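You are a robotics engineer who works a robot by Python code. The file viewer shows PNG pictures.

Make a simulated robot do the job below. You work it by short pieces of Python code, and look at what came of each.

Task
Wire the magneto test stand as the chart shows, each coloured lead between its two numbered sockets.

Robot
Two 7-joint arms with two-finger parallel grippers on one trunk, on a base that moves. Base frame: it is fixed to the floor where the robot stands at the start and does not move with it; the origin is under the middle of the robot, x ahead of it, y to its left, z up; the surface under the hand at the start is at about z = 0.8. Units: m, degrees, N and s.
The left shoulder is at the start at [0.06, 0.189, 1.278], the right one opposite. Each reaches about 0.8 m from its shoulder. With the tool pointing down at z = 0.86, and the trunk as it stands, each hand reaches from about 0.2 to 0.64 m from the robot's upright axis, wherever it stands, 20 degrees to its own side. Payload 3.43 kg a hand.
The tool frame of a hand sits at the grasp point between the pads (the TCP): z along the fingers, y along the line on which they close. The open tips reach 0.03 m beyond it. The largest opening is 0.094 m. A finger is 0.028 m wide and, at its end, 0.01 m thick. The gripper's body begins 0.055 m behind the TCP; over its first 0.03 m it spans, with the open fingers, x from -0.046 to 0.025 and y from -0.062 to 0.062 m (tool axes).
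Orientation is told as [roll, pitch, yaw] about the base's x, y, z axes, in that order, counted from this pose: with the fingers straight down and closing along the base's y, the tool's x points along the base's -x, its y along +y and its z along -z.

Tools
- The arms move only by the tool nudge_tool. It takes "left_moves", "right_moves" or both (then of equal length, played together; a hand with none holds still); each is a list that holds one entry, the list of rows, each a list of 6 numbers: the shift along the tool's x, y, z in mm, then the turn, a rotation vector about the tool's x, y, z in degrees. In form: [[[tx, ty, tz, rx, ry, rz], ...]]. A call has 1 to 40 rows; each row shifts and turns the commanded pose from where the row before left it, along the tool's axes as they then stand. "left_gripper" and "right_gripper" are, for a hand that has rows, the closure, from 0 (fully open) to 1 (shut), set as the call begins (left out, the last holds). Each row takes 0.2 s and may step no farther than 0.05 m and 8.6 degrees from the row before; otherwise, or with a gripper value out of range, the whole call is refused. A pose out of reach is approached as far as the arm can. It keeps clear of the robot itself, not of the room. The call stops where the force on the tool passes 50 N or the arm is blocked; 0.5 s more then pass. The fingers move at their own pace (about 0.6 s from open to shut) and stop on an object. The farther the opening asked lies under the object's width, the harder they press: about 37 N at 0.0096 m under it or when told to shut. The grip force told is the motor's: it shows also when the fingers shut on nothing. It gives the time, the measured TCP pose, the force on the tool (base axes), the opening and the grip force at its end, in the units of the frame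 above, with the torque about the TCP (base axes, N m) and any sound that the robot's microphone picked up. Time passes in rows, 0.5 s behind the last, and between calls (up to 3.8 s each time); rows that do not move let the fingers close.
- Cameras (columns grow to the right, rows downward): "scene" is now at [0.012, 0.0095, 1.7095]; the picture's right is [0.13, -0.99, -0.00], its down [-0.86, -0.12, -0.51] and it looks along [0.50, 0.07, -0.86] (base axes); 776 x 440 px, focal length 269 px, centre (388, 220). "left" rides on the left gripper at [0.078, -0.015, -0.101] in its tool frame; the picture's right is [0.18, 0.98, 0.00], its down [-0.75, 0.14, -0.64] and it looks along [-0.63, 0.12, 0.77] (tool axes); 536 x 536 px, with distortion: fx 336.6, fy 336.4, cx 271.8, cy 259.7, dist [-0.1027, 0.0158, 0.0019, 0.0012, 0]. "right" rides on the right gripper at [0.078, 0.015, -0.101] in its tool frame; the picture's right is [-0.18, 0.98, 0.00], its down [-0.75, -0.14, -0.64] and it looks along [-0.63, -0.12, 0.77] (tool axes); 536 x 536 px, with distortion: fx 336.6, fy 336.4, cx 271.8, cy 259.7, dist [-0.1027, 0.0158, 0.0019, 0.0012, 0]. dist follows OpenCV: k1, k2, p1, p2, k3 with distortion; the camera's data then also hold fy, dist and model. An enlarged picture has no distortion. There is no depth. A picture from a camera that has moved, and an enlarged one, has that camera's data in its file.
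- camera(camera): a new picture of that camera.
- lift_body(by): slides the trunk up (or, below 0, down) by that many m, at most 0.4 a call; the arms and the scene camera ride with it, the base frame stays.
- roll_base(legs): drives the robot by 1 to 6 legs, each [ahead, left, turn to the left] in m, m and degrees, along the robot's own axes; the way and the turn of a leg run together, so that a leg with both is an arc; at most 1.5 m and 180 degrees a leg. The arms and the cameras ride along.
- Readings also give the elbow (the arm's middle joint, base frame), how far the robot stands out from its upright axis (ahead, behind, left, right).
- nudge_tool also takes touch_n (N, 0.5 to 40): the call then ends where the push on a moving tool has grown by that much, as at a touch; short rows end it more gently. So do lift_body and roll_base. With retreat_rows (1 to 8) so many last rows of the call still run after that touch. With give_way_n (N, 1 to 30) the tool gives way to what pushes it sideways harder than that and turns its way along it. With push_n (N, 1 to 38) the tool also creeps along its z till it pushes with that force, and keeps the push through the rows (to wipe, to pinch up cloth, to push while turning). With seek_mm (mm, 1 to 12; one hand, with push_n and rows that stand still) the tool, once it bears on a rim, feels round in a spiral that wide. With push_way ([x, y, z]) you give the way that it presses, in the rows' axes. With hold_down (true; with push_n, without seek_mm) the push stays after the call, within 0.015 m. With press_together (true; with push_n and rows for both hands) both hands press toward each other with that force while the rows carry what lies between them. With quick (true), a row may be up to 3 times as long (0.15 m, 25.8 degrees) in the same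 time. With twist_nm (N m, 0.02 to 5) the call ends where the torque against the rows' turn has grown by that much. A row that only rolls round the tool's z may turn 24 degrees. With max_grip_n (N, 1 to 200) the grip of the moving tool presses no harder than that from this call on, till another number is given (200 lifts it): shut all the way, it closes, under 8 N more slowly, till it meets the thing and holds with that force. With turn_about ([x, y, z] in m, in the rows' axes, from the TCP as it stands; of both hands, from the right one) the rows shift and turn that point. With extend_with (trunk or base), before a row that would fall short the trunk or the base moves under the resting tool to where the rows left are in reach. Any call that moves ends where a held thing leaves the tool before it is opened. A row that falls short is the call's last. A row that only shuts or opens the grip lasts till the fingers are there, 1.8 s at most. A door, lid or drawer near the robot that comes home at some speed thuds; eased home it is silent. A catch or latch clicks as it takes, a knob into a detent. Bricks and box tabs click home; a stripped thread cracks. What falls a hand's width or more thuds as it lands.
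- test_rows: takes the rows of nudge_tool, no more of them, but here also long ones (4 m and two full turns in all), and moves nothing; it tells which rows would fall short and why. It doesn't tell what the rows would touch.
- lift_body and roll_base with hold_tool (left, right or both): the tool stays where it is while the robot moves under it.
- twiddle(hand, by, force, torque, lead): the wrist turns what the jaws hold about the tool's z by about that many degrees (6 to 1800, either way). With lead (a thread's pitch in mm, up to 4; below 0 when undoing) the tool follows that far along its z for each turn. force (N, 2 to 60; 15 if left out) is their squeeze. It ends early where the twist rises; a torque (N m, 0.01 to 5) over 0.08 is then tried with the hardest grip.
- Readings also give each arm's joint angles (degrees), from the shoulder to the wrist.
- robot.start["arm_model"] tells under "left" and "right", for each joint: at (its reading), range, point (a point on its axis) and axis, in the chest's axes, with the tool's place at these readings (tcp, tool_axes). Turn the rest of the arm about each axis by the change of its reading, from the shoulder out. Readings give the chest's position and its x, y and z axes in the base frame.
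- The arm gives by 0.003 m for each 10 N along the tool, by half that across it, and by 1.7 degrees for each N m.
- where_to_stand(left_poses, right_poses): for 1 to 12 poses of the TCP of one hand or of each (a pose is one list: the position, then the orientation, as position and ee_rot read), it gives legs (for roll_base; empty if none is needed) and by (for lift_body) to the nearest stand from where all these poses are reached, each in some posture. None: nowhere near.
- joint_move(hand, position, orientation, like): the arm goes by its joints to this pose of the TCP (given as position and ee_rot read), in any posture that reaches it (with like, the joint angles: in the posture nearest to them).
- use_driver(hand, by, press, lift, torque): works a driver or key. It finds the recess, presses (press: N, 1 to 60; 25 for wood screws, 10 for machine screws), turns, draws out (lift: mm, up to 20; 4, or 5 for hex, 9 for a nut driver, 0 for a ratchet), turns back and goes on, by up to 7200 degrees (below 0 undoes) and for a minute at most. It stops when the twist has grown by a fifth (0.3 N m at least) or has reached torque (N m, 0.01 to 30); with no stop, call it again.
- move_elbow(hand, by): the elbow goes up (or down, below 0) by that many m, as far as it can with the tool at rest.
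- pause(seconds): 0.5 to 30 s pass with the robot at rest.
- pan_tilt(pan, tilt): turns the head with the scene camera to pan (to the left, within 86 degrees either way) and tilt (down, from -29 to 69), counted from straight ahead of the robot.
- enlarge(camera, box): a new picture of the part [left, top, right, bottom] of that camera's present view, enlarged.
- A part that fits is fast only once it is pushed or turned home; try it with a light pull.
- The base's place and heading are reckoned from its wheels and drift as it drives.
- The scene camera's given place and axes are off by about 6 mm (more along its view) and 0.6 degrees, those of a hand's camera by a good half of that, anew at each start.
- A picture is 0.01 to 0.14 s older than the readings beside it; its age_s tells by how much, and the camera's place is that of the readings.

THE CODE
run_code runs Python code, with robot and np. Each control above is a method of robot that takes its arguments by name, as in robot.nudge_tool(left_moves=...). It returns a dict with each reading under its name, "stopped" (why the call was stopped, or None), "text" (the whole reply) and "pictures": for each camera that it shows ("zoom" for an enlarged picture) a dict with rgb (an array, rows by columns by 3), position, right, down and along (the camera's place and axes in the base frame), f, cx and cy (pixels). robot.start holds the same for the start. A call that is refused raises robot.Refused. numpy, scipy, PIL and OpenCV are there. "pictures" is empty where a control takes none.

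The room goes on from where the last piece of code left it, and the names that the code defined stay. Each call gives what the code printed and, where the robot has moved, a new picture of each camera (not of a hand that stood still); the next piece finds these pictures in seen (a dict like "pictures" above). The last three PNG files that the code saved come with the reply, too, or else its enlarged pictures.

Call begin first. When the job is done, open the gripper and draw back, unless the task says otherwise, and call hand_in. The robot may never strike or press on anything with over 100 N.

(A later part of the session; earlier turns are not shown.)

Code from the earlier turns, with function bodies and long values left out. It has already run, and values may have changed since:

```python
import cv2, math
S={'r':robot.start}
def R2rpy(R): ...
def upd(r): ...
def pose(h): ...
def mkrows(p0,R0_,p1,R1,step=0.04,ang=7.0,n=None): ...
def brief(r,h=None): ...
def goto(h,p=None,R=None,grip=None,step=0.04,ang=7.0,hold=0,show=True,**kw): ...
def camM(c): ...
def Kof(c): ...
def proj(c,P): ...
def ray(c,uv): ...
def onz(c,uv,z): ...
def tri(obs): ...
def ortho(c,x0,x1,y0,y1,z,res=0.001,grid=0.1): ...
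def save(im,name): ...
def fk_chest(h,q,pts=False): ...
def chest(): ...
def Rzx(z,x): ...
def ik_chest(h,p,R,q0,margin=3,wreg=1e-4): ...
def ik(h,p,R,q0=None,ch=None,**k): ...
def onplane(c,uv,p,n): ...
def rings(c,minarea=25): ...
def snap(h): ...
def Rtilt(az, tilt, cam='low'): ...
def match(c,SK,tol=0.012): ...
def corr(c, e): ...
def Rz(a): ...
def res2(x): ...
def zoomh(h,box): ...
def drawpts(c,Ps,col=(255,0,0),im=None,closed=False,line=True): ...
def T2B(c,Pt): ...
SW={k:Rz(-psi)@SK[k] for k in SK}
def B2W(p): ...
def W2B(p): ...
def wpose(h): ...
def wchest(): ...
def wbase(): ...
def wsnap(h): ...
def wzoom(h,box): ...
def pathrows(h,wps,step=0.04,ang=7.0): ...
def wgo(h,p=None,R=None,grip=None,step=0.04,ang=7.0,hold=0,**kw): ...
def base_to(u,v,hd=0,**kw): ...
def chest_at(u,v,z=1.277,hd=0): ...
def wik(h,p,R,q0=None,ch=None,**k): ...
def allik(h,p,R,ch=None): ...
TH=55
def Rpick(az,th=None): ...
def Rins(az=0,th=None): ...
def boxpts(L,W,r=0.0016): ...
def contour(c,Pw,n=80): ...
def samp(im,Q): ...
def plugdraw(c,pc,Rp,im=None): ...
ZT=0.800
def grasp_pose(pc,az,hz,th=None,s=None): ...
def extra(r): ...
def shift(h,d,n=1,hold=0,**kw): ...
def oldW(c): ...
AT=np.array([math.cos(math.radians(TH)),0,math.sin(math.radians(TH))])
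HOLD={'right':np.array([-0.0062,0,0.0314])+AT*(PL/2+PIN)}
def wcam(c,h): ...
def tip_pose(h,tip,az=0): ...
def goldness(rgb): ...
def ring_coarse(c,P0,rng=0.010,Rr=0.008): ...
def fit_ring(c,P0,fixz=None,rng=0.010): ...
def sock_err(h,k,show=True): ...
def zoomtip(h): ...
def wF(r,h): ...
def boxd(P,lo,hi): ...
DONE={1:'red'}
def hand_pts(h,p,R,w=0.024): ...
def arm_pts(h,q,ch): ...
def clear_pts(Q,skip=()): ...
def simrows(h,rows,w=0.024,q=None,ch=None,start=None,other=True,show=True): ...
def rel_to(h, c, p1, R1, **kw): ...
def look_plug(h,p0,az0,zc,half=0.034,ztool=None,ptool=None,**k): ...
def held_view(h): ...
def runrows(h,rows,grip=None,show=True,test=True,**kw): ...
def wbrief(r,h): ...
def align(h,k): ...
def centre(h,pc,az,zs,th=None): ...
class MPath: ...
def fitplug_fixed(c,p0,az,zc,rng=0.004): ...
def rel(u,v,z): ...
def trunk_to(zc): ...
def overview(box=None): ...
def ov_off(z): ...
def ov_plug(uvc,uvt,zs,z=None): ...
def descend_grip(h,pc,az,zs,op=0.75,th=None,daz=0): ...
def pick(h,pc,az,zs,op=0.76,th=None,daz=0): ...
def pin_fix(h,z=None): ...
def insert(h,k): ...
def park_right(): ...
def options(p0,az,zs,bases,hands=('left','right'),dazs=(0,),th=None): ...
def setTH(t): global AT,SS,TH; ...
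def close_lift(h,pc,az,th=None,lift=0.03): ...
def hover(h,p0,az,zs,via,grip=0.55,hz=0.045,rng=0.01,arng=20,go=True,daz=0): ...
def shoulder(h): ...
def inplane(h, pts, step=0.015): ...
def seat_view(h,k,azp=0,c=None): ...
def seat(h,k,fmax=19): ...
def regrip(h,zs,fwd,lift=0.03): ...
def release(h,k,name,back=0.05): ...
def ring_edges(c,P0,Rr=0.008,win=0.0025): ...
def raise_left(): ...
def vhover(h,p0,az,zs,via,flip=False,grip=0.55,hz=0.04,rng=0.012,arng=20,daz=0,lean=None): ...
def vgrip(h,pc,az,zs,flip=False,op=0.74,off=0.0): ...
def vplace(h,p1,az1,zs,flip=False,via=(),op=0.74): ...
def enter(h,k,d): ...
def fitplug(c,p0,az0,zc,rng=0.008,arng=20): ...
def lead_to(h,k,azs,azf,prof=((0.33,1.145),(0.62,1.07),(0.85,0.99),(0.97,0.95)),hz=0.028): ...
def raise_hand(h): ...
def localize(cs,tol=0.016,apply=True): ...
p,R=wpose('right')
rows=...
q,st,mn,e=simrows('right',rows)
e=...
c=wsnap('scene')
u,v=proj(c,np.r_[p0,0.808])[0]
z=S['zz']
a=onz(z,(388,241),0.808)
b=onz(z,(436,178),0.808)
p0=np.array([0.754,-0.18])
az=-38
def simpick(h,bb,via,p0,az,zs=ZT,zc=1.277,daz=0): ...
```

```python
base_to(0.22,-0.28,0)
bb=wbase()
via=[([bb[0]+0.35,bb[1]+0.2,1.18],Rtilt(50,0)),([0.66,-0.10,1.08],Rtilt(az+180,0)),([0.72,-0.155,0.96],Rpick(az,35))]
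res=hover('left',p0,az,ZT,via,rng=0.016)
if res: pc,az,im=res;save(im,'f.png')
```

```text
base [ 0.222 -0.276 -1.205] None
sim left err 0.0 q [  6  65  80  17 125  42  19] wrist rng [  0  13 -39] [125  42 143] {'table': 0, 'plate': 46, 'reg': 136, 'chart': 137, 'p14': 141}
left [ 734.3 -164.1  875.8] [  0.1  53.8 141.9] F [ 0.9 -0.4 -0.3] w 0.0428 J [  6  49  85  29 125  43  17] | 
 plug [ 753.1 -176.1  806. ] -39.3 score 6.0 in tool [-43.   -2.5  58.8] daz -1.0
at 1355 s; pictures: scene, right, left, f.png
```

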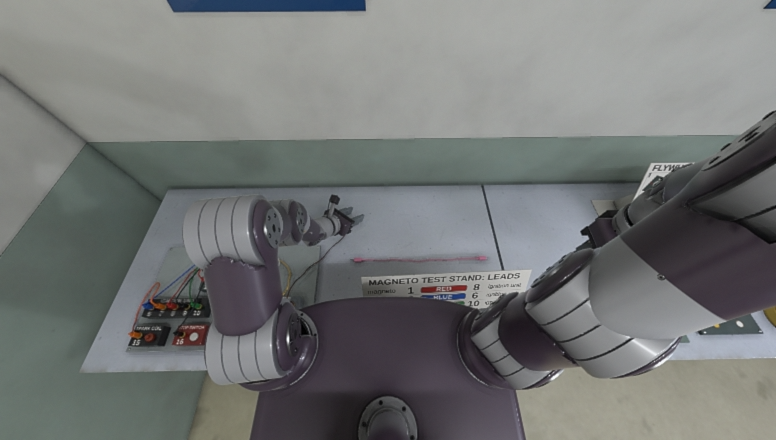

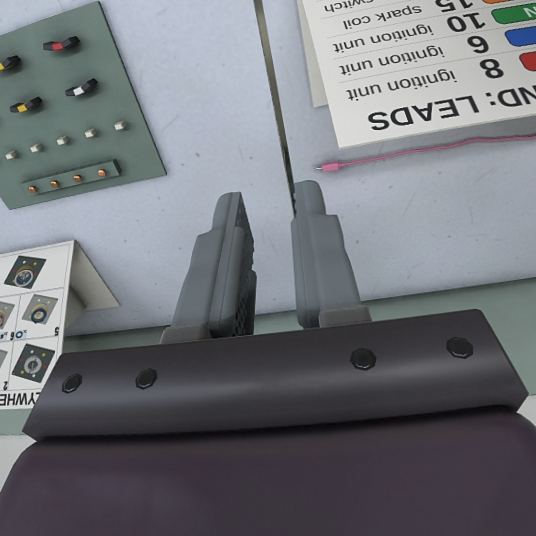

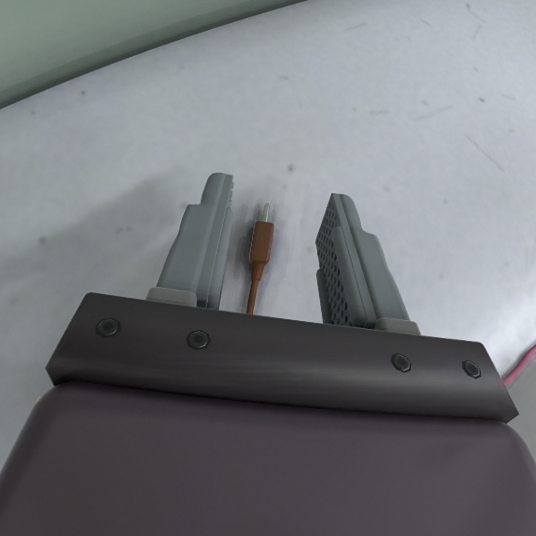

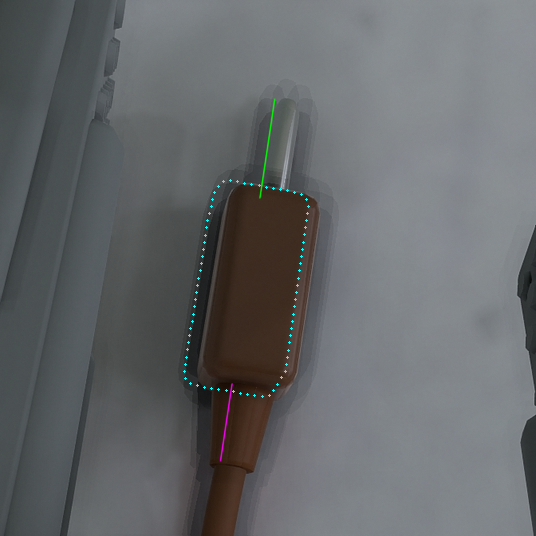

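```python
R=wpose('left')[1];pc2=pc+R[:,1]*0.0017
pick('left',pc2,az,ZT);print(HOLD)
```

```text
plug [ 753.6 -176.5  806. ] -39.3 score 12.6 in tool [-17.2  -3.1  36. ] daz -0.3
left [ 736.5 -162.9  828.2] [ -0.1  54.1 140.8] F [ 0.2 -0.5  1.3] w 0.0229 J [  7  64  77  23 124  44  16] | touch row 8 
 touch corner z 800.4
 plug [ 752.7 -175.6  807. ] -39.3 score 10.0 in tool [-5.9  1.5 30.6] daz -0.4
  along err -0.5 side 1.5
left [ 737.3 -161.6  859.6] [ -0.3  54.  140.3] F [-0.1 -0.3  0.4] w 0.0107 J [  7  54  81  28 123  44  17] | 
{'right': array([ 0.0094, -0.0004,  0.0543]), 'left': array([0.01 , 0.   , 0.052])}
at 1364 s; pictures: scene, left, f.png
```

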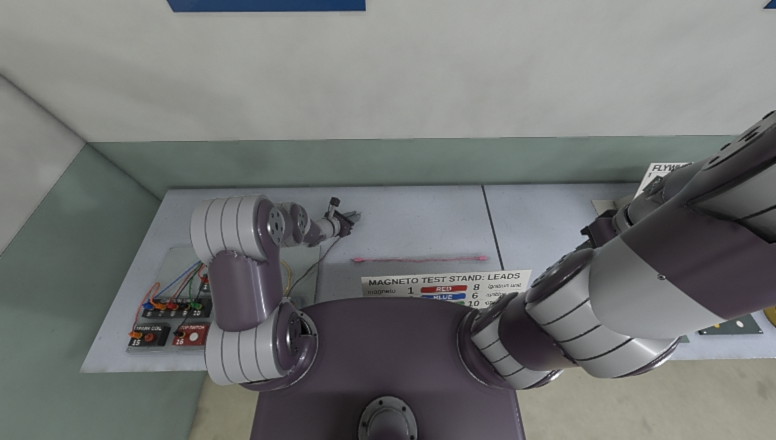

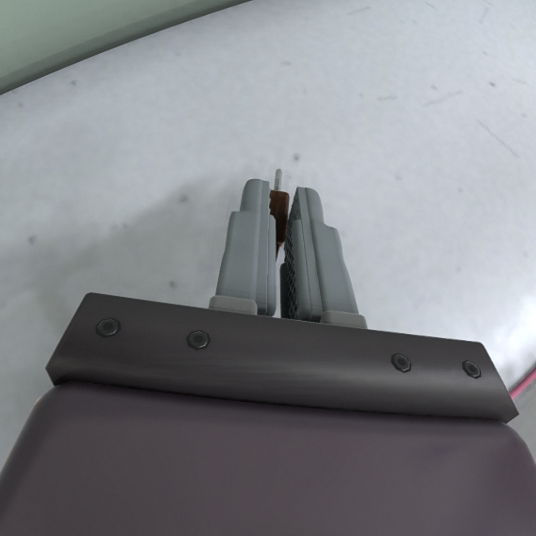

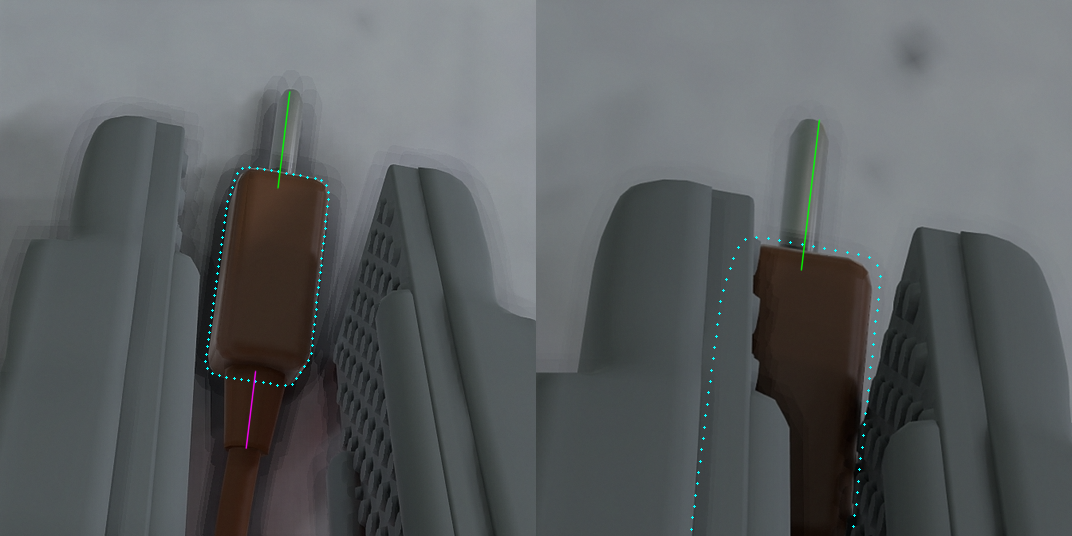

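```python
h='left';HOLD[h]=HOLD[h]-AT*0.0002
rows=pathrows(h,[([0.70,-0.13,0.94],Rpick(-39,38)),([0.645,-0.08,1.02],Rpick(-39,15)),([0.61,-0.04,1.06],Rtilt(141,0)),([0.60,-0.02,1.07],Rtilt(60,0)),([0.60,0.0,1.07],Rtilt(0,0))],step=0.015,ang=6)
q,st,mn,e=simrows(h,rows)
if e<1e-3 and mn['chart']>0.03:
    runrows(h,rows+[[0]*6])
    base_to(0.12,-0.024,0,hold_tool='left')
    z=overview([[0.3,0.3,0.8],[0.3,-0.3,0.8],[0.8,0.3,1.0],[0.8,-0.3,1.0]]);save(z['rgb'],'a.png')
```

```text
sim left err 0.0 q [ 17  20  26 112   0  23 -16] wrist rng [  0  12 -16] [122  42 132] {'table': 42, 'plate': 77, 'p14': 162, 'wallB': 165, 'reg': 166}
left [ 598.3   -1.5 1069.7] [-0.1  0.2  0.2] F [0.4 0.4 0.9] w 0.0107 J [ 17  34   0 127   0  19 -16] | 
base [ 0.118 -0.03  -0.105] None
at 1381 s; pictures: scene, right, left, a.png
```

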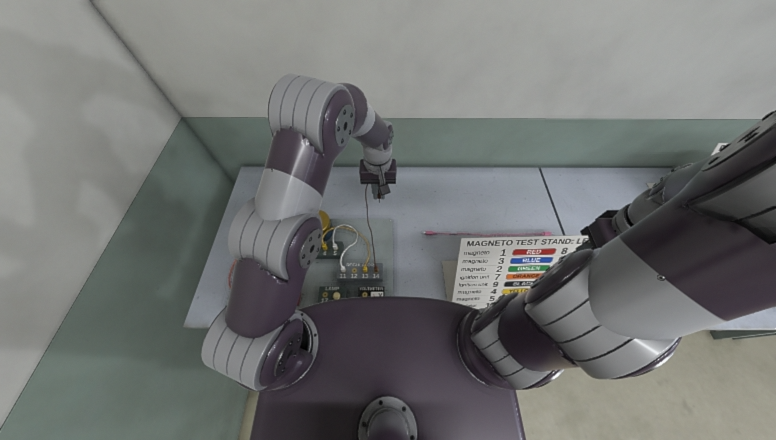

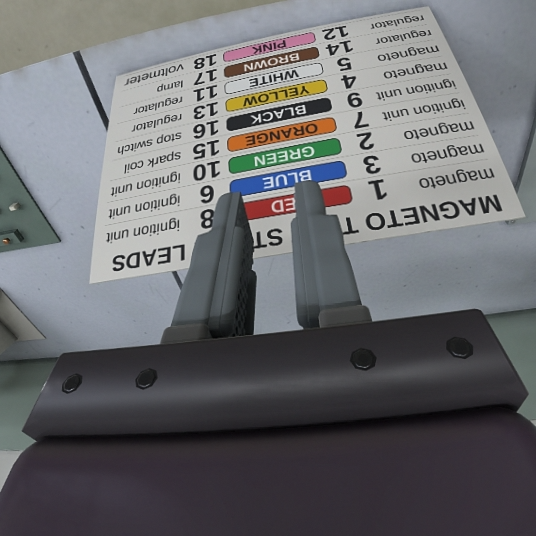

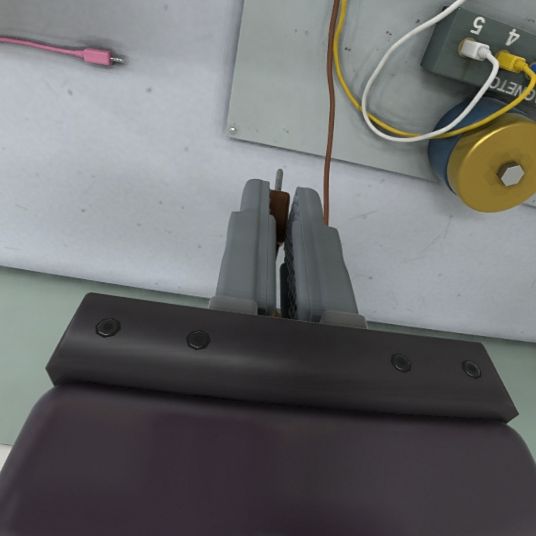

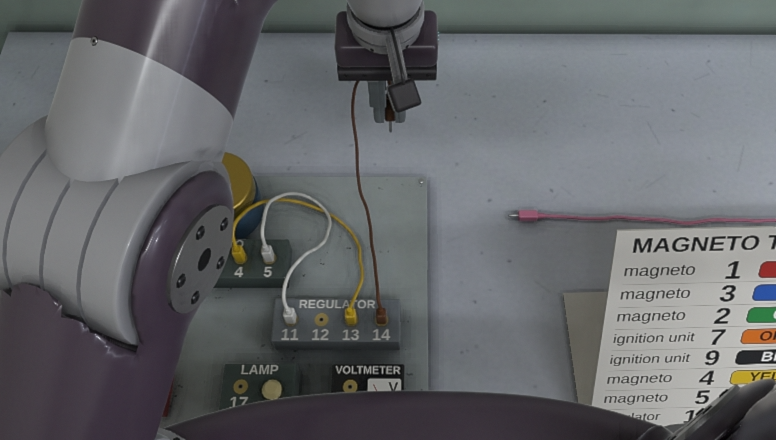

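```python
rows=pathrows(h,[([0.59,0.08,1.06],Rtilt(-10,5)),([0.55,0.165,1.04],Rtilt(0,15))],step=0.012,ang=5)
q,st,mn,e=simrows(h,rows);runrows(h,rows+[[0]*6])
base_to(-0.03,-0.024,0,hold_tool='left')
z=overview([[0.3,0.3,0.8],[0.3,-0.1,0.8],[0.7,0.3,1.0],[0.7,-0.1,1.0]]);save(z['rgb'],'a.png')
pe,Re=tip_pose(h,SW[17]+[0,0,0.028],0);print(pe,shoulder(h))
ti=90-TH
wps=inplane(h,[(wpose(h)[0],15),([0.48,0.17,1.0],28),([0.40,0.168,0.975],ti),(pe+[0.01,0,0.025],ti)])+[(pe,Re)]
rows=pathrows(h,wps,step=0.015,ang=5);simrows(h,rows+mkrows(pe,Re,pe-[0,0,0.042],Re));print(len(rows))
```

```text
sim left err 0.0 q [  1  33  14 121 -10  -2   8] wrist rng [-10  -2  -7] [ 6 37 19] {'drum': 114, 'p4': 128, 'p5': 128, 'p3': 131, 'p2': 142}
left [ 548.7  167.9 1039.5] [ -0.1 -15.2   0.3] F [-0.1  0.1 -0.8] w 0.0107 J [  1  34  11 123  -5  -3   4] | 
base [ 0.094 -0.026 -0.205] None cut short: leg 1
[0.335  0.165  0.9218] [0.157  0.1609 1.2846]
sim left err 0.0 q [  4  69  54 113  -2 -92  -3] wrist rng [ -6 -95  -3] [0 0 6] {'b17': 2, 'k17': 2, 'plate': 36, 'table': 48, 'reg': 53}
20
at 1386 s; pictures: scene, right, left, a.png
```

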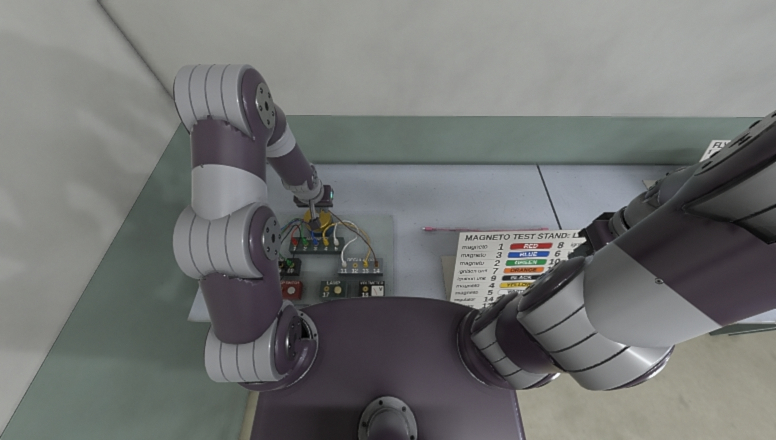

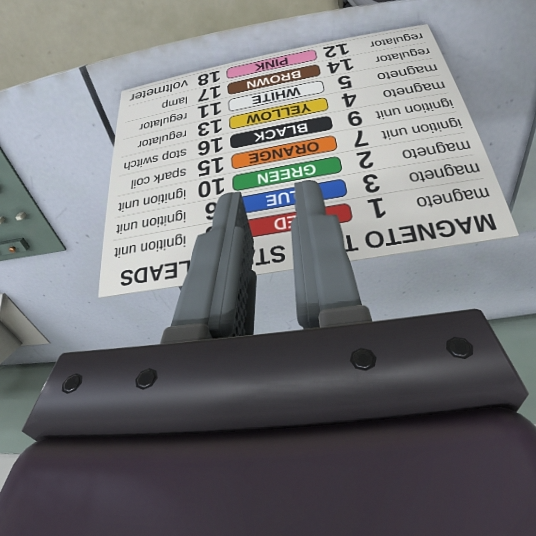

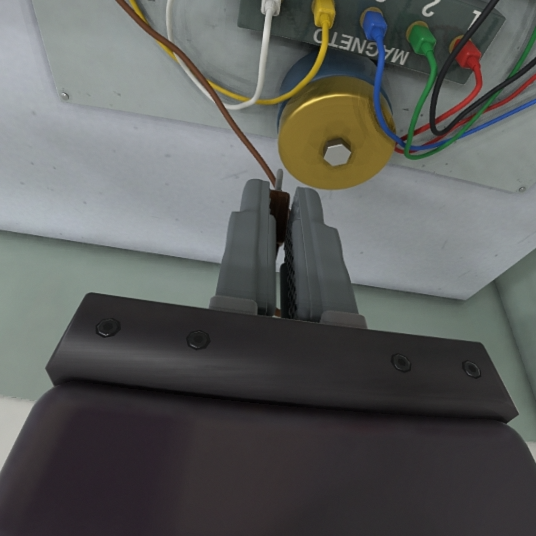

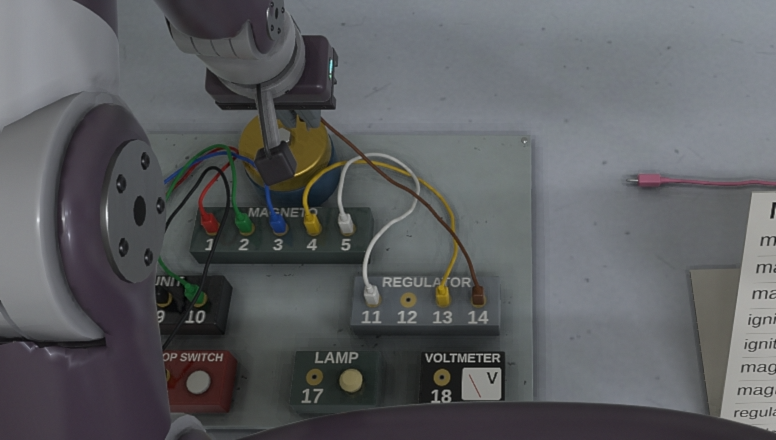

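```python
wps=inplane(h,[(wpose(h)[0],15),([0.49,0.17,1.005],27),([0.44,0.168,0.99],34)])
rows=pathrows(h,wps,step=0.015,ang=5);q,st,mn,e=simrows(h,rows);runrows(h,rows+[[0]*6])
base_to(-0.035,-0.024,0,hold_tool='left')
for a_ in(8,0,-8,-15,-25):
    p,R=tip_pose(h,SW[17]-[0,0,0.014],a_)
    print(a_,[{k:round(v*1000,1) for k,v in sorted(clear_pts(hand_pts(h,p,R,w)).items(),key=lambda a:a[1])[:3]} for w in(0.011,0.019)])
z=overview([[0.3,0.3,0.8],[0.3,-0.1,0.8],[0.7,0.3,1.0],[0.7,-0.1,1.0]]);save(z['rgb'],'a.png')
```

```text
sim left err 0.0 q [  1  37  39 131   0 -60   0] wrist rng [ -6 -60   0] [0 0 6] {'p11': 80, 'p5': 93, 'p4': 93, 'p3': 96, 'drum': 100}
left [439.9 167.9 989. ] [  0.3 -33.9   1.3] F [-0.2  0.1 -0.2] w 0.0107 J [  2  34  39 131   0 -59   0] | 
base [-0.038 -0.023 -0.405] None
8 [{'b17': np.float64(2.9), 'k17': np.float64(7.7), 'plate': np.float64(36.9)}, {'b17': np.float64(2.9), 'k17': np.float64(3.8), 'plate': np.float64(36.9)}]
0 [{'b17': np.float64(2.9), 'k17': np.float64(9.5), 'plate': np.float64(36.9)}, {'b17': np.float64(2.9), 'k17': np.float64(5.5), 'plate': np.float64(36.9)}]
-8 [{'b17': np.float64(2.9), 'k17': np.float64(8.9), 'plate': np.float64(36.9)}, {'b17': np.float64(2.9), 'k17': np.float64(5.0), 'plate': np.float64(36.9)}]
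-15 [{'b17': np.float64(2.9), 'k17': np.float64(8.7), 'plate': np.float64(36.9)}, {'b17': np.float64(2.9), 'k17': np.float64(4.8), 'plate': np.float64(36.9)}]
-25 [{'b17': np.float64(2.9), 'k17': np.float64(8.7), 'plate': np.float64(36.9)}, {'b17': np.float64(2.9), 'k17': np.float64(5.1), 'plate': np.float64(36.9)}]
at 1392 s; pictures: scene, right, left, a.png
```

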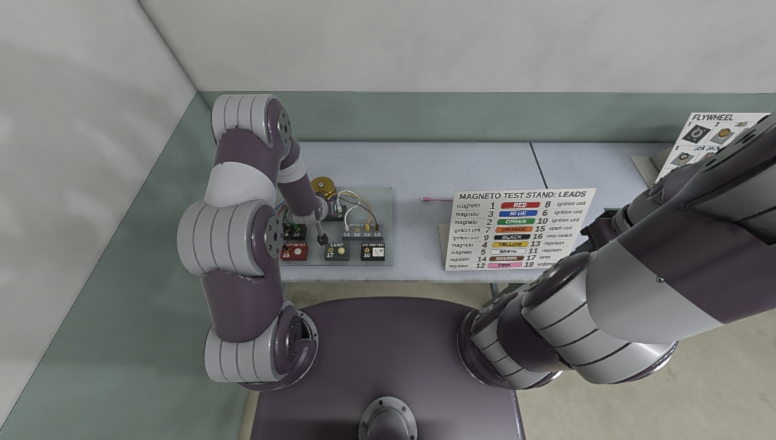

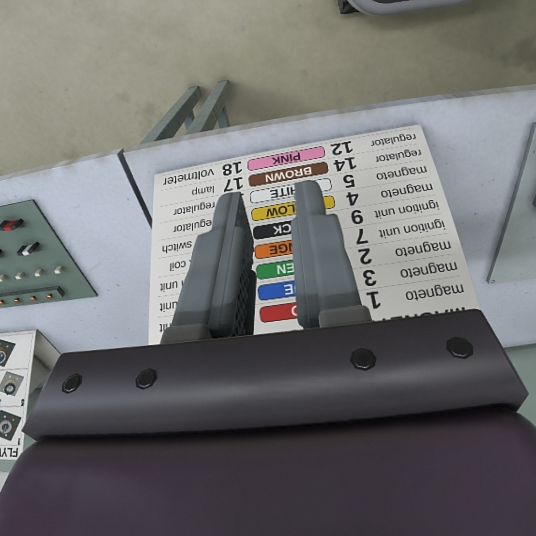

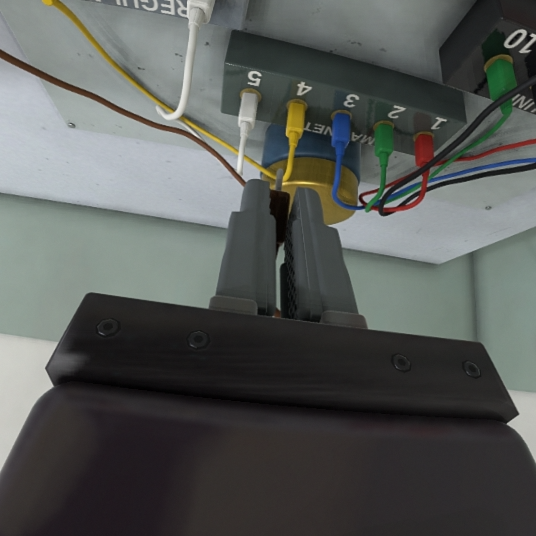

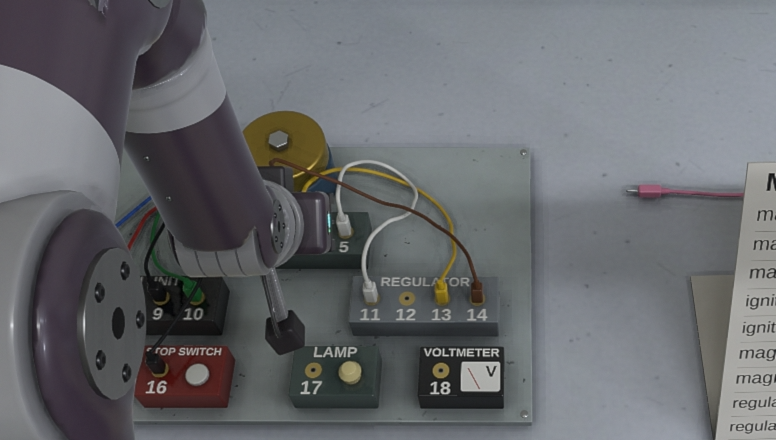

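```python
pe,Re=tip_pose(h,SW[17]+[0,0,0.028],0)
wps=inplane(h,[(wpose(h)[0],34),([0.39,0.168,0.965],ti),(pe+[0.008,0,0.015],ti)])+[(pe,Re)]
rows=pathrows(h,wps,step=0.012,ang=5);q,st,mn,e=simrows(h,rows+mkrows(pe,Re,pe-[0,0,0.042],Re))
runrows(h,rows+[[0]*6]*3)
d,im1,n,e=sock_err(h,17);save(im1,'f.png')
z=overview([[0.3,0.3,0.8],[0.3,-0.1,0.8],[0.7,0.3,1.0],[0.7,-0.1,1.0]]);save(z['rgb'],'a.png')
```

```text
sim left err 0.0 q [  1  58  42 108  -1 -64   0] wrist rng [ -1 -64   0] [  0 -34   0] {'b17': 2, 'k17': 3, 'plate': 36, 'table': 48, 'reg': 53}
left [336.  167.1 920.9] [ -0.2 -35.8   0.1] F [ 0.2 -0.5 -0.4] w 0.0107 J [  2  49  42 116  -2 -62  -1] | 
socket 17 [0.6 2.5 0.5] n 72 e 0.033 | socket-tip [  0.3   0.2 -25.9]
at 1396 s; pictures: scene, left, f.png, a.png
```

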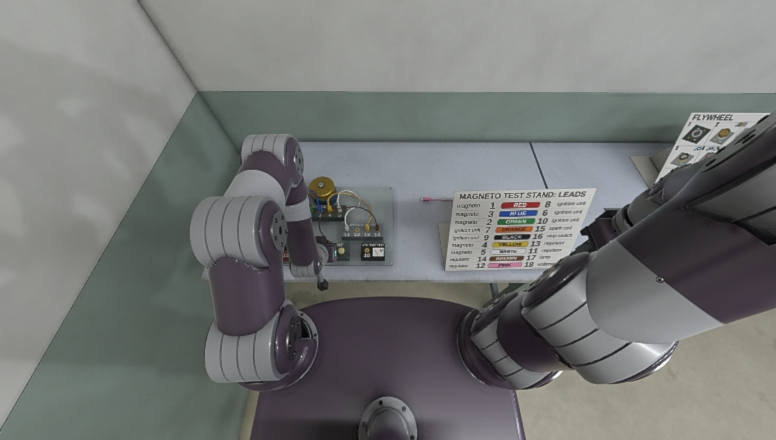

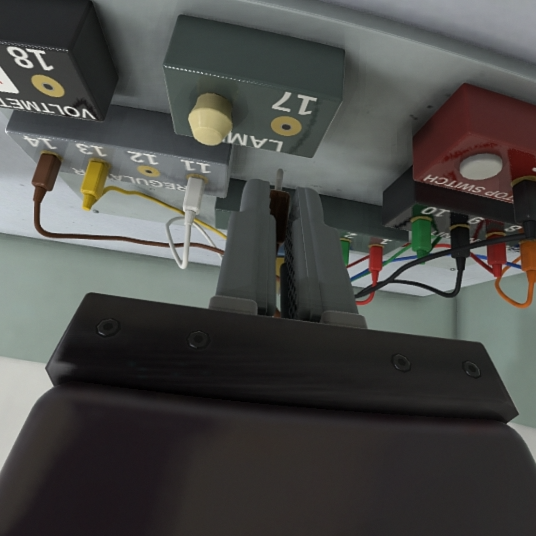

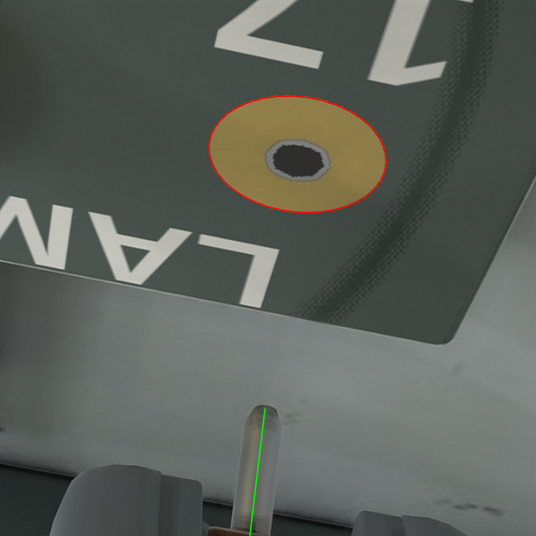

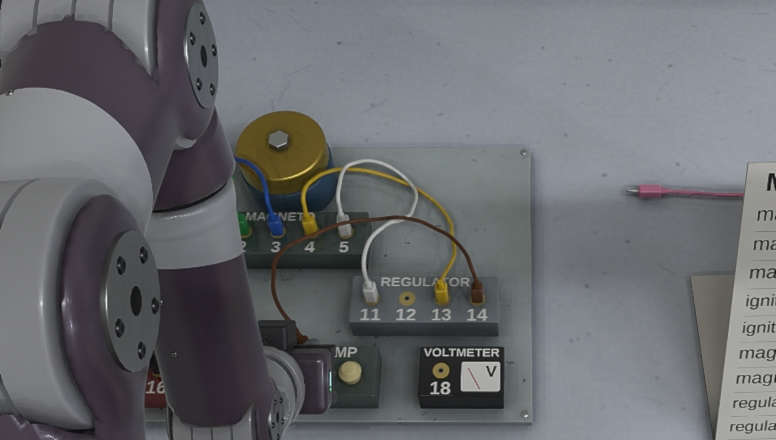

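```python
def release(h,k,name,back=0.05,op=0.77):
    F=wF(S['r'],h)
    for i in range(10):
        if F[2]<-1.5:break
        F=wF(shift(h,[0,0,min(0.003,max(0.0005,F[2]*0.00022))],n=1,hold=3,show=False),h)
    print('  pull',F.round(1));shift(h,[0,0,-0.001],hold=1,show=False)
    shift(h,[0,0,0],hold=3,grip=op,show=False);im=zoomtip(h);DONE[k]=name
    save(np.hstack(S['ims']+[im]),'f.png')
    z_=wpose(h)[1][:,2]
    for d in(-z_*back,(-z_*0.5+[0,0,0.55])*back,np.array([0,0,back])):
        try: shift(h,d,n=5,hold=1);return
        except Exception as e: print('  (other way back)')
ok=insert('left',17)
if ok: release('left',17,'brown',op=0.80)
```

```text
pin side offset 0.05 width 3.3 score 12.0
socket 17 [0.6 2.5 0.5] n 72 e 0.032 | socket-tip [  0.3   0.1 -25.9]
socket 17 [ 0.6  2.2 -0.1] n 72 e 0.039 | socket-tip [-0.2  1.6 -5.3]
socket 17 [1.1 1.7 0.3] n 72 e 0.035 | socket-tip [ 0.1  1.  -5.7]
socket 17 [1.1 1.6 0.4] n 72 e 0.038 | socket-tip [ 0.2  0.5 -5.9]
socket 17 [-0.1  1.7  0.4] n 67 e 0.038 | socket-tip [ 0.8 -0.1  2.8]
left [335.6 166.8 882. ] [ -0.3 -36.1   0.2] F [-1.9 -1.4  7.9] w 0.0107 J [  2  57  43 108  -2 -64  -1] |  heard: snap
  push [(3.0, 887.5), (6.3, 886.4), (9.4, 885.1), (7.9, 882.0), (12.2, 881.4), (18.9, 881.2)] [-4.4 -0.7 19. ]
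snap True
  pull [-1.9 -2.  -1.6]
left [309.1 167.3 921.9] [ -0.1 -36.   -0.1] F [-0.3 -1.  -0.7] w 0.0187 J [  2  48  46 117  -2 -68  -1] |
at 1416 s; pictures: scene, left, f.png
```

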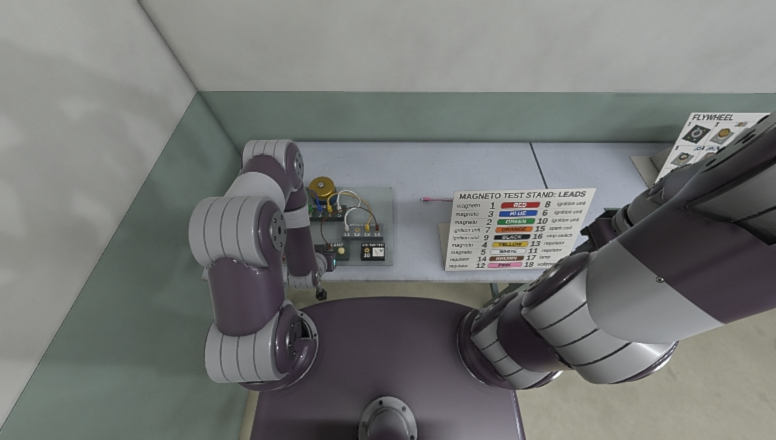

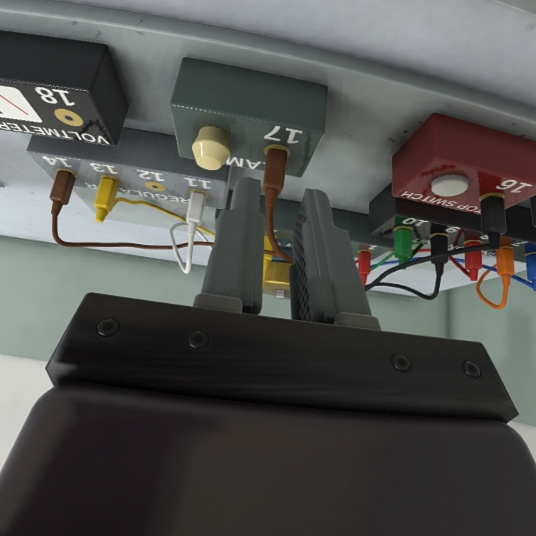

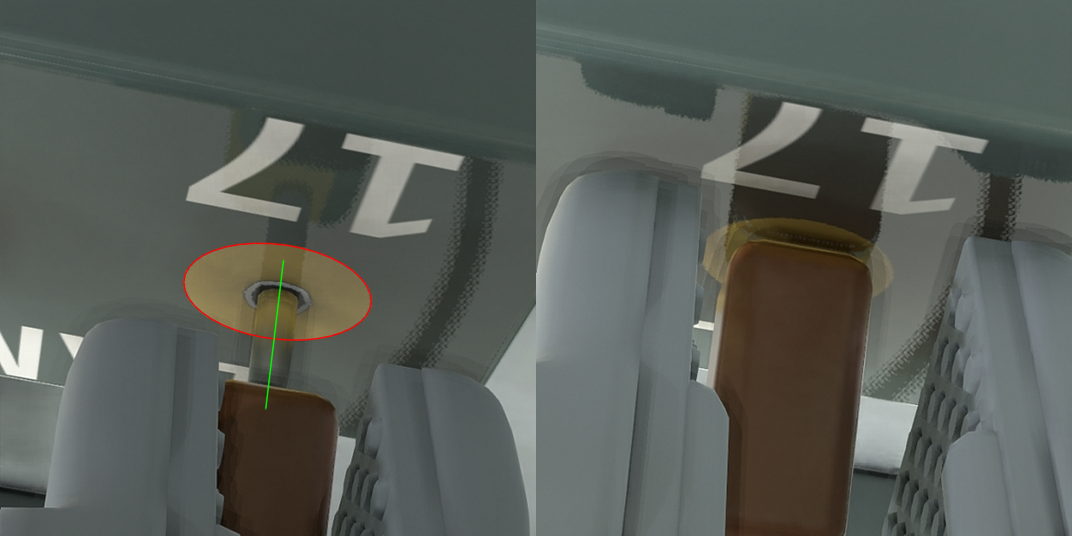

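```python
raise_hand('left')
rows=pathrows('left',[(rel(0.32,0.25,1.2),Rtilt(0,0)),(rel(0.2,0.38,1.2),Rtilt(0,0))]);simrows('left',rows);runrows('left',rows)
try: localize([wsnap('scene'),wsnap('left')])
except Exception as e: print(e)
z=overview();save(z['rgb'],'a.png')
options(np.array([0.596,-0.182]),90,ZT,[(0.22,-0.3),(0.25,-0.3),(0.25,-0.36),(0.25,-0.2),(0.18,-0.3),(0.18,-0.2),(0.15,-0.36),(0.25,-0.1)],hands=('right',))
```

```text
sim left err 0.0 q [ 54  -3   8 135   0  39 -54] wrist rng [  0  30 -54] [ 0 40 -4] {'arm': 242, 'p17': 245, 'k17': 258, 'p16': 265, 'p11': 271}
left [ 165.4  359.6 1201.2] [-0.3 -0.1  0.2] F [-0.1 -0.5 -0.7] w 0.0187 J [ 55  -1   5 136   0  40 -55] | 
localize: too few rings
0 right (0.22, -0.3) [ -21   71   53   47  -76  -51 -169] {'foot': 43, 'chart': 81, 'reg': 190}
0 right (0.22, -0.3) [-21  74  45  55 106  52   8] {'foot': 43, 'chart': 87, 'reg': 190}
0 right (0.25, -0.3) [ -23   65   69   37  -74  -51 -169] {'foot': 43, 'chart': 81, 'reg': 190}
0 right (0.25, -0.3) [-23  67  61  46 108  52   7] {'foot': 43, 'chart': 88, 'reg': 190}
0 right (0.25, -0.36) [ -32   71   55   45  -65  -49 -169] {'foot': 43, 'chart': 81, 'reg': 190}
0 right (0.25, -0.36) [-32  77  37  62 119  52   4] {'foot': 43, 'chart': 93, 'reg': 190}
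0 right (0.25, -0.2) [  -4   61   80   31  -93  -54 -169] {'foot': 43, 'chart': 80, 'reg': 190}
0 right (0.25, -0.2) [ -4  83  23  84 -79 -55 168] {'foot': 43, 'chart': 116, 'reg': 190}
0 right (0.18, -0.3) [ -18   83   26   60  -79  -51 -168] {'foot': 43, 'chart': 78, 'reg': 190}
0 right (0.18, -0.3) [-18  84  26  60 101  51  12] {'foot': 43, 'chart': 78, 'reg': 190}
0 right (0.18, -0.2) [  -3   77   41   53  -94  -54 -168] {'foot': 43, 'chart': 78, 'reg': 190}
0 right (0.15, -0.36) [ -25   93   14   53  -81  -48 -155] {'foot': 43, 'chart': 50, 'reg': 190}
0 right (0.15, -0.36) [-25  92  16  51  98  48  26] {'foot': 43, 'chart': 49, 'reg': 190}
0 right (0.25, -0.1) [  16   62   76   32 -112  -57 -169] {'foot': 43, 'chart': 79, 'reg': 190}
0 right (0.25, -0.1) [ 16  87  14  88 -99 -52 169] {'foot': 43, 'chart': 114, 'reg': 190}
0 right (0.25, -0.1) [ 16  87  14  89  81  52 -11] {'foot': 43, 'chart': 114, 'reg': 190}
at 1422 s; pictures: scene, left, a.png
```

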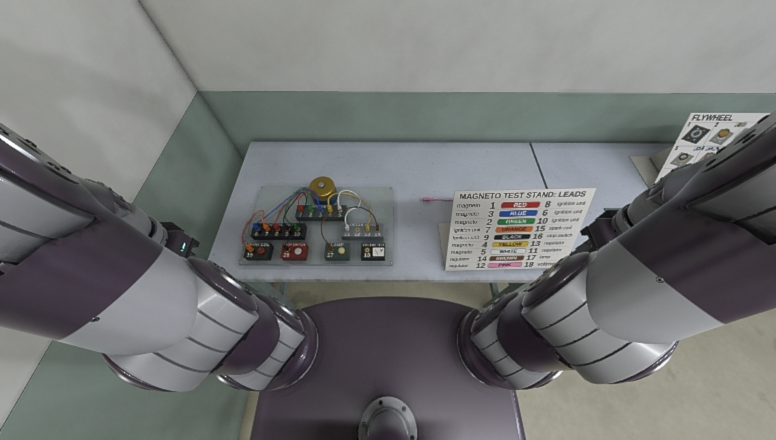

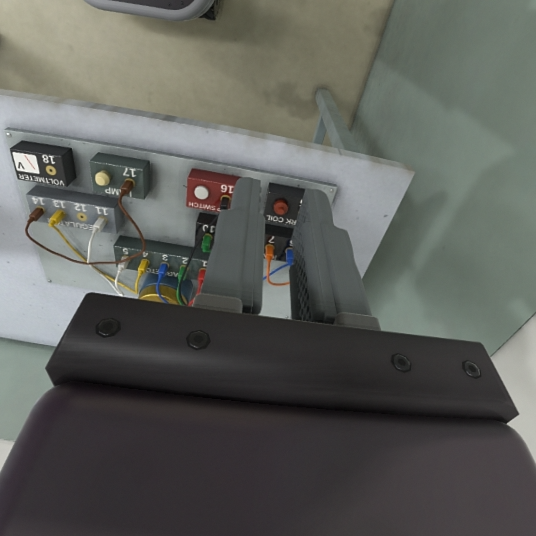

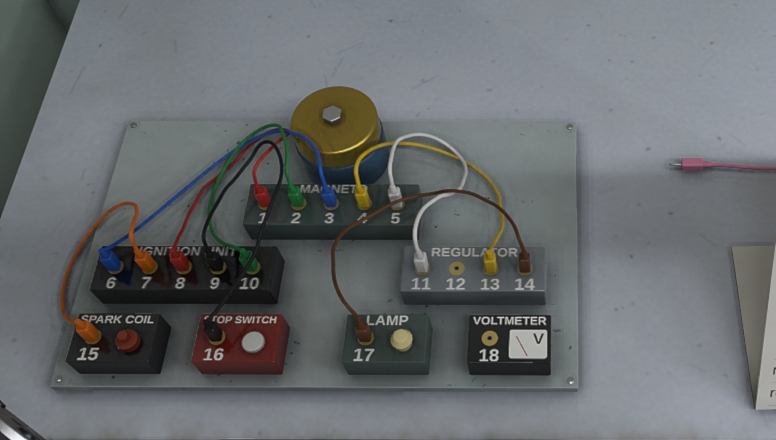

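```python
base_to(0.05,-0.295,0);base_to(0.235,-0.295,0)
z=overview([[0.5,0.0,0.8],[0.5,-0.7,0.8],[0.85,0.0,0.8],[0.85,-0.7,0.8]]);save(z['rgb'],'a.png')
p0=np.array([0.598,-0.184])
via=[(rel(0.36,-0.17,1.22),Rtilt(0,0)),([0.62,-0.38,1.19],Rtilt(-50,0)),([0.63,-0.30,1.11],Rpick(90,15)),([0.615,-0.24,0.98],Rpick(90,40))]
res=hover('right',p0,90,ZT,via,go=False)
```

```text
base [ 0.057 -0.291 -0.505] None
base [ 0.227 -0.291 -0.605] None
sim right err 0.0 q [-20  76  39  63 108  53   3] wrist rng [  0  27 -45] [109  53  85] {'table': 1, 'foot': 45, 'chart': 96, 'plate': 123, 'reg': 193}
NOT RUN {} every row is in reach
at 1426 s; pictures: scene, right, left, a.png
```

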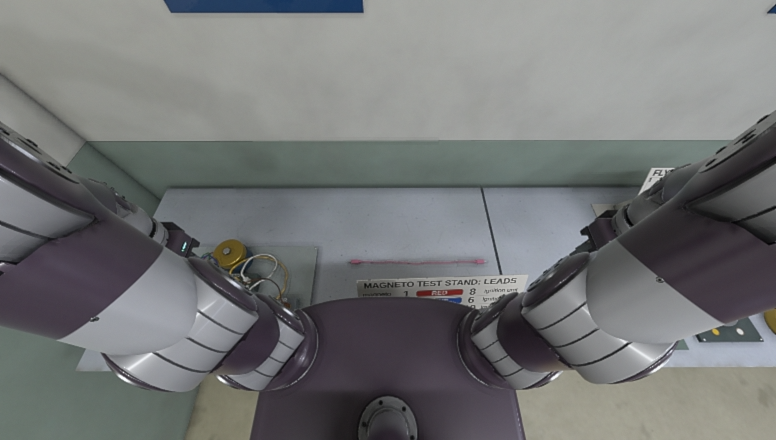

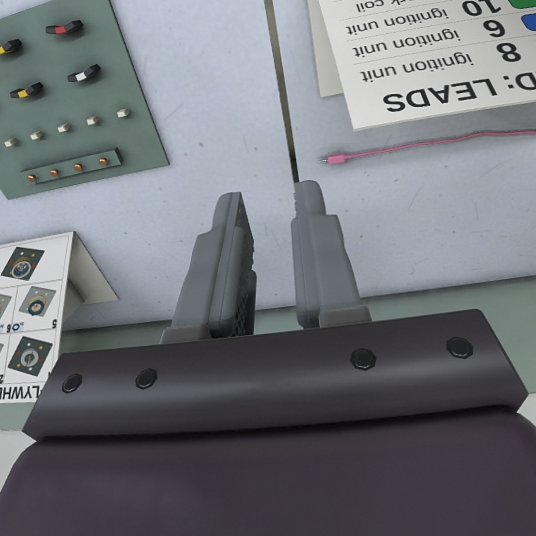

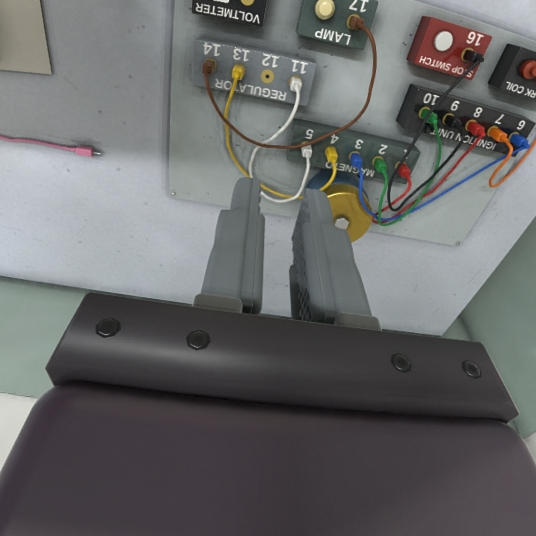

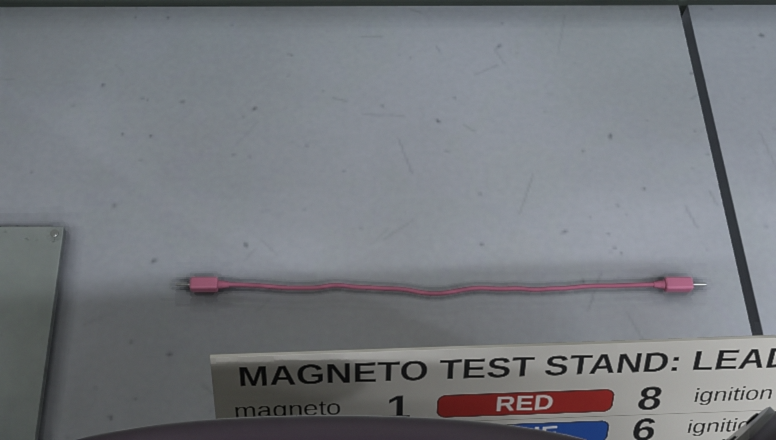

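```python
print(onz(S['ov'],(204,285),0.808))
res=hover('right',p0,90,ZT,via,rng=0.015)
if res: pc,az,im=res;save(im,'f.png')
```

```text
[ 0.5913 -0.1803  0.808 ]
sim right err 0.0 q [-20  76  39  63 108  53   3] wrist rng [  0  27 -45] [109  53  85] {'table': 1, 'foot': 45, 'chart': 96, 'plate': 123, 'reg': 193}
right [ 597.  -205.9  875. ] [ -0.2  53.8 -90.1] F [ 0.7  0.5 -0.7] w 0.0425 J [-20  62  48  66 107  53   4] | 
 plug [ 598.3 -184.7  806. ] 89.1 score 31.3 in tool [-43.3  -0.4  58.2] daz -1.1
at 1433 s; pictures: scene, right, f.png
```

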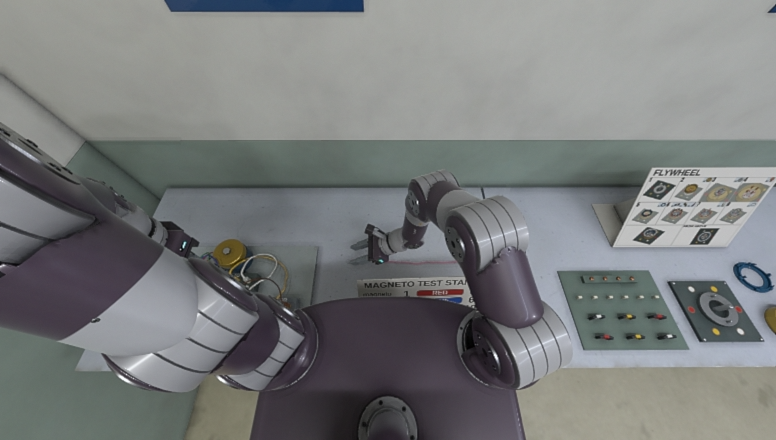

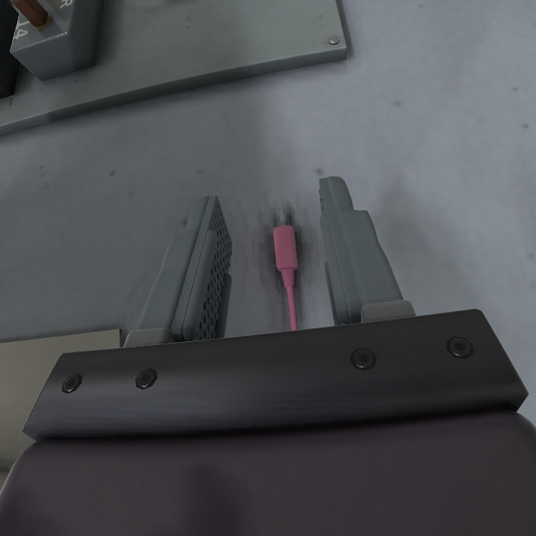

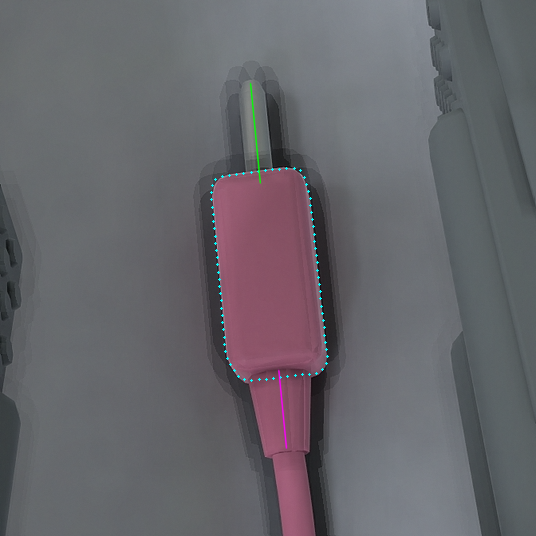

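```python
pick('right',pc,az,ZT);print(HOLD)
```

```text
plug [ 597.7 -186.   806. ] 89.1 score 28.9 in tool [-16.1   2.9  37.7] daz 0.2
right [ 597.  -207.4  829.6] [ -0.5  54.  -91.3] F [-1.   1.4  0.8] w 0.0231 J [-20  72  46  58 108  53   4] | touch row 8 
 touch corner z 801.8
 plug [ 598.1 -185.   807. ] 89.1 score 26.0 in tool [-5.4 -0.7 31.3] daz -0.2
  along err 0.4 side -0.7
right [ 596.7 -204.9  860.4] [ -0.6  53.9 -91.5] F [-0.   0.   0.1] w 0.0109 J [-21  65  48  64 108  53   4] | 
{'right': array([0.0097, 0.    , 0.0534]), 'left': array([0.0099, 0.    , 0.0519])}
at 1442 s; pictures: scene, right, f.png
```

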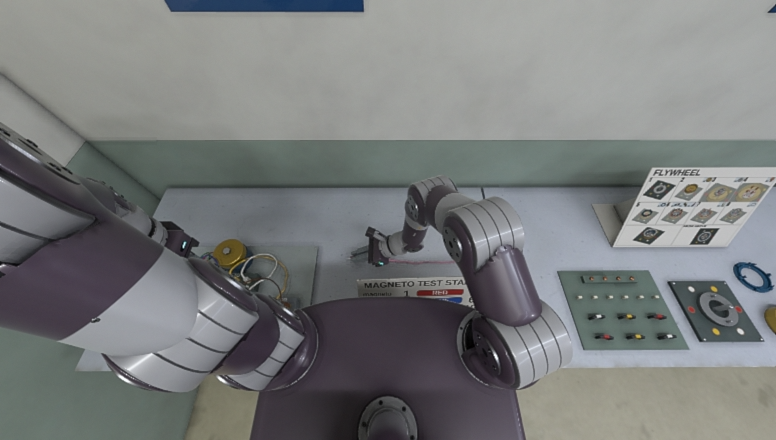

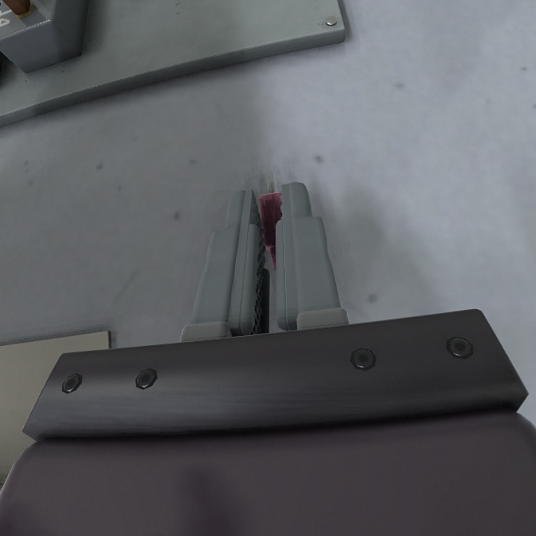

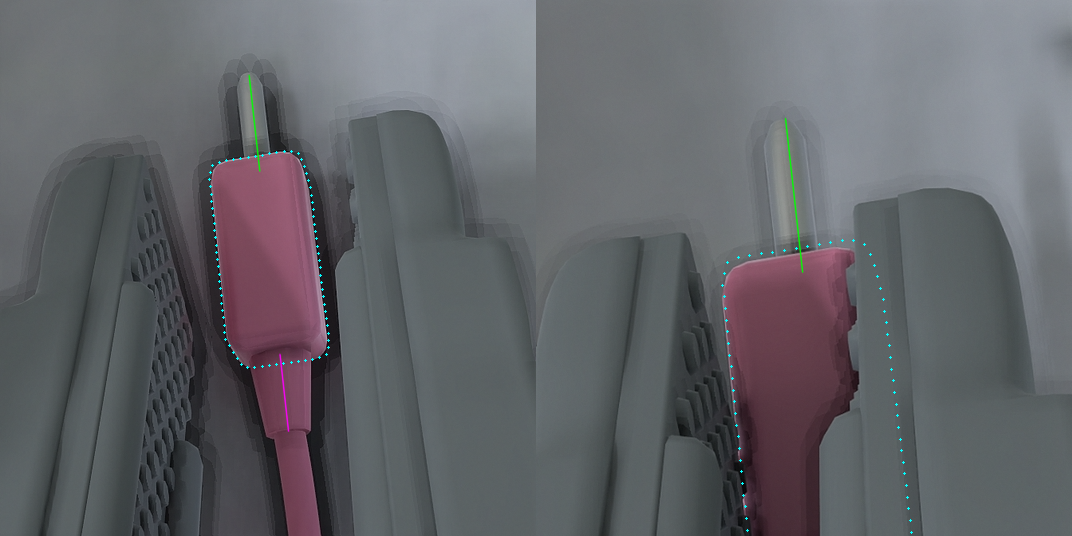

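```python
h='right';HOLD[h]=HOLD[h]-AT*0.0002
rows=pathrows(h,[([0.615,-0.23,0.95],Rpick(90,38)),([0.64,-0.29,1.06],Rpick(90,5)),([0.66,-0.36,1.13],Rtilt(-55,15)),([0.66,-0.41,1.18],Rtilt(-35,30))],step=0.015,ang=5)
q,_,mn,e=simrows(h,rows)
if e<0.001 and mn['chart']>0.03:
    runrows(h,rows+[[0]*6]*2)
    trunk_to(1.36)
    save(wzoom('scene',[330,90,530,280])['rgb'],'a.png')
```

```text
sim right err 0.0 q [-25  13  12 121 -57  31 108] wrist rng [-57  21   5] [108  50 108] {'table': 44, 'foot': 78, 'chart': 98, 'plate': 136, 'reg': 197}
right [ 657.2 -411.4 1180.8] [  0.1 -30.1 -35.2] F [-0.1 -0.  -0. ] w 0.0109 J [-25  16   4 125 -58  30 110] | 
trunk 1.359 None
at 1450 s; pictures: scene, right, left, a.png
```

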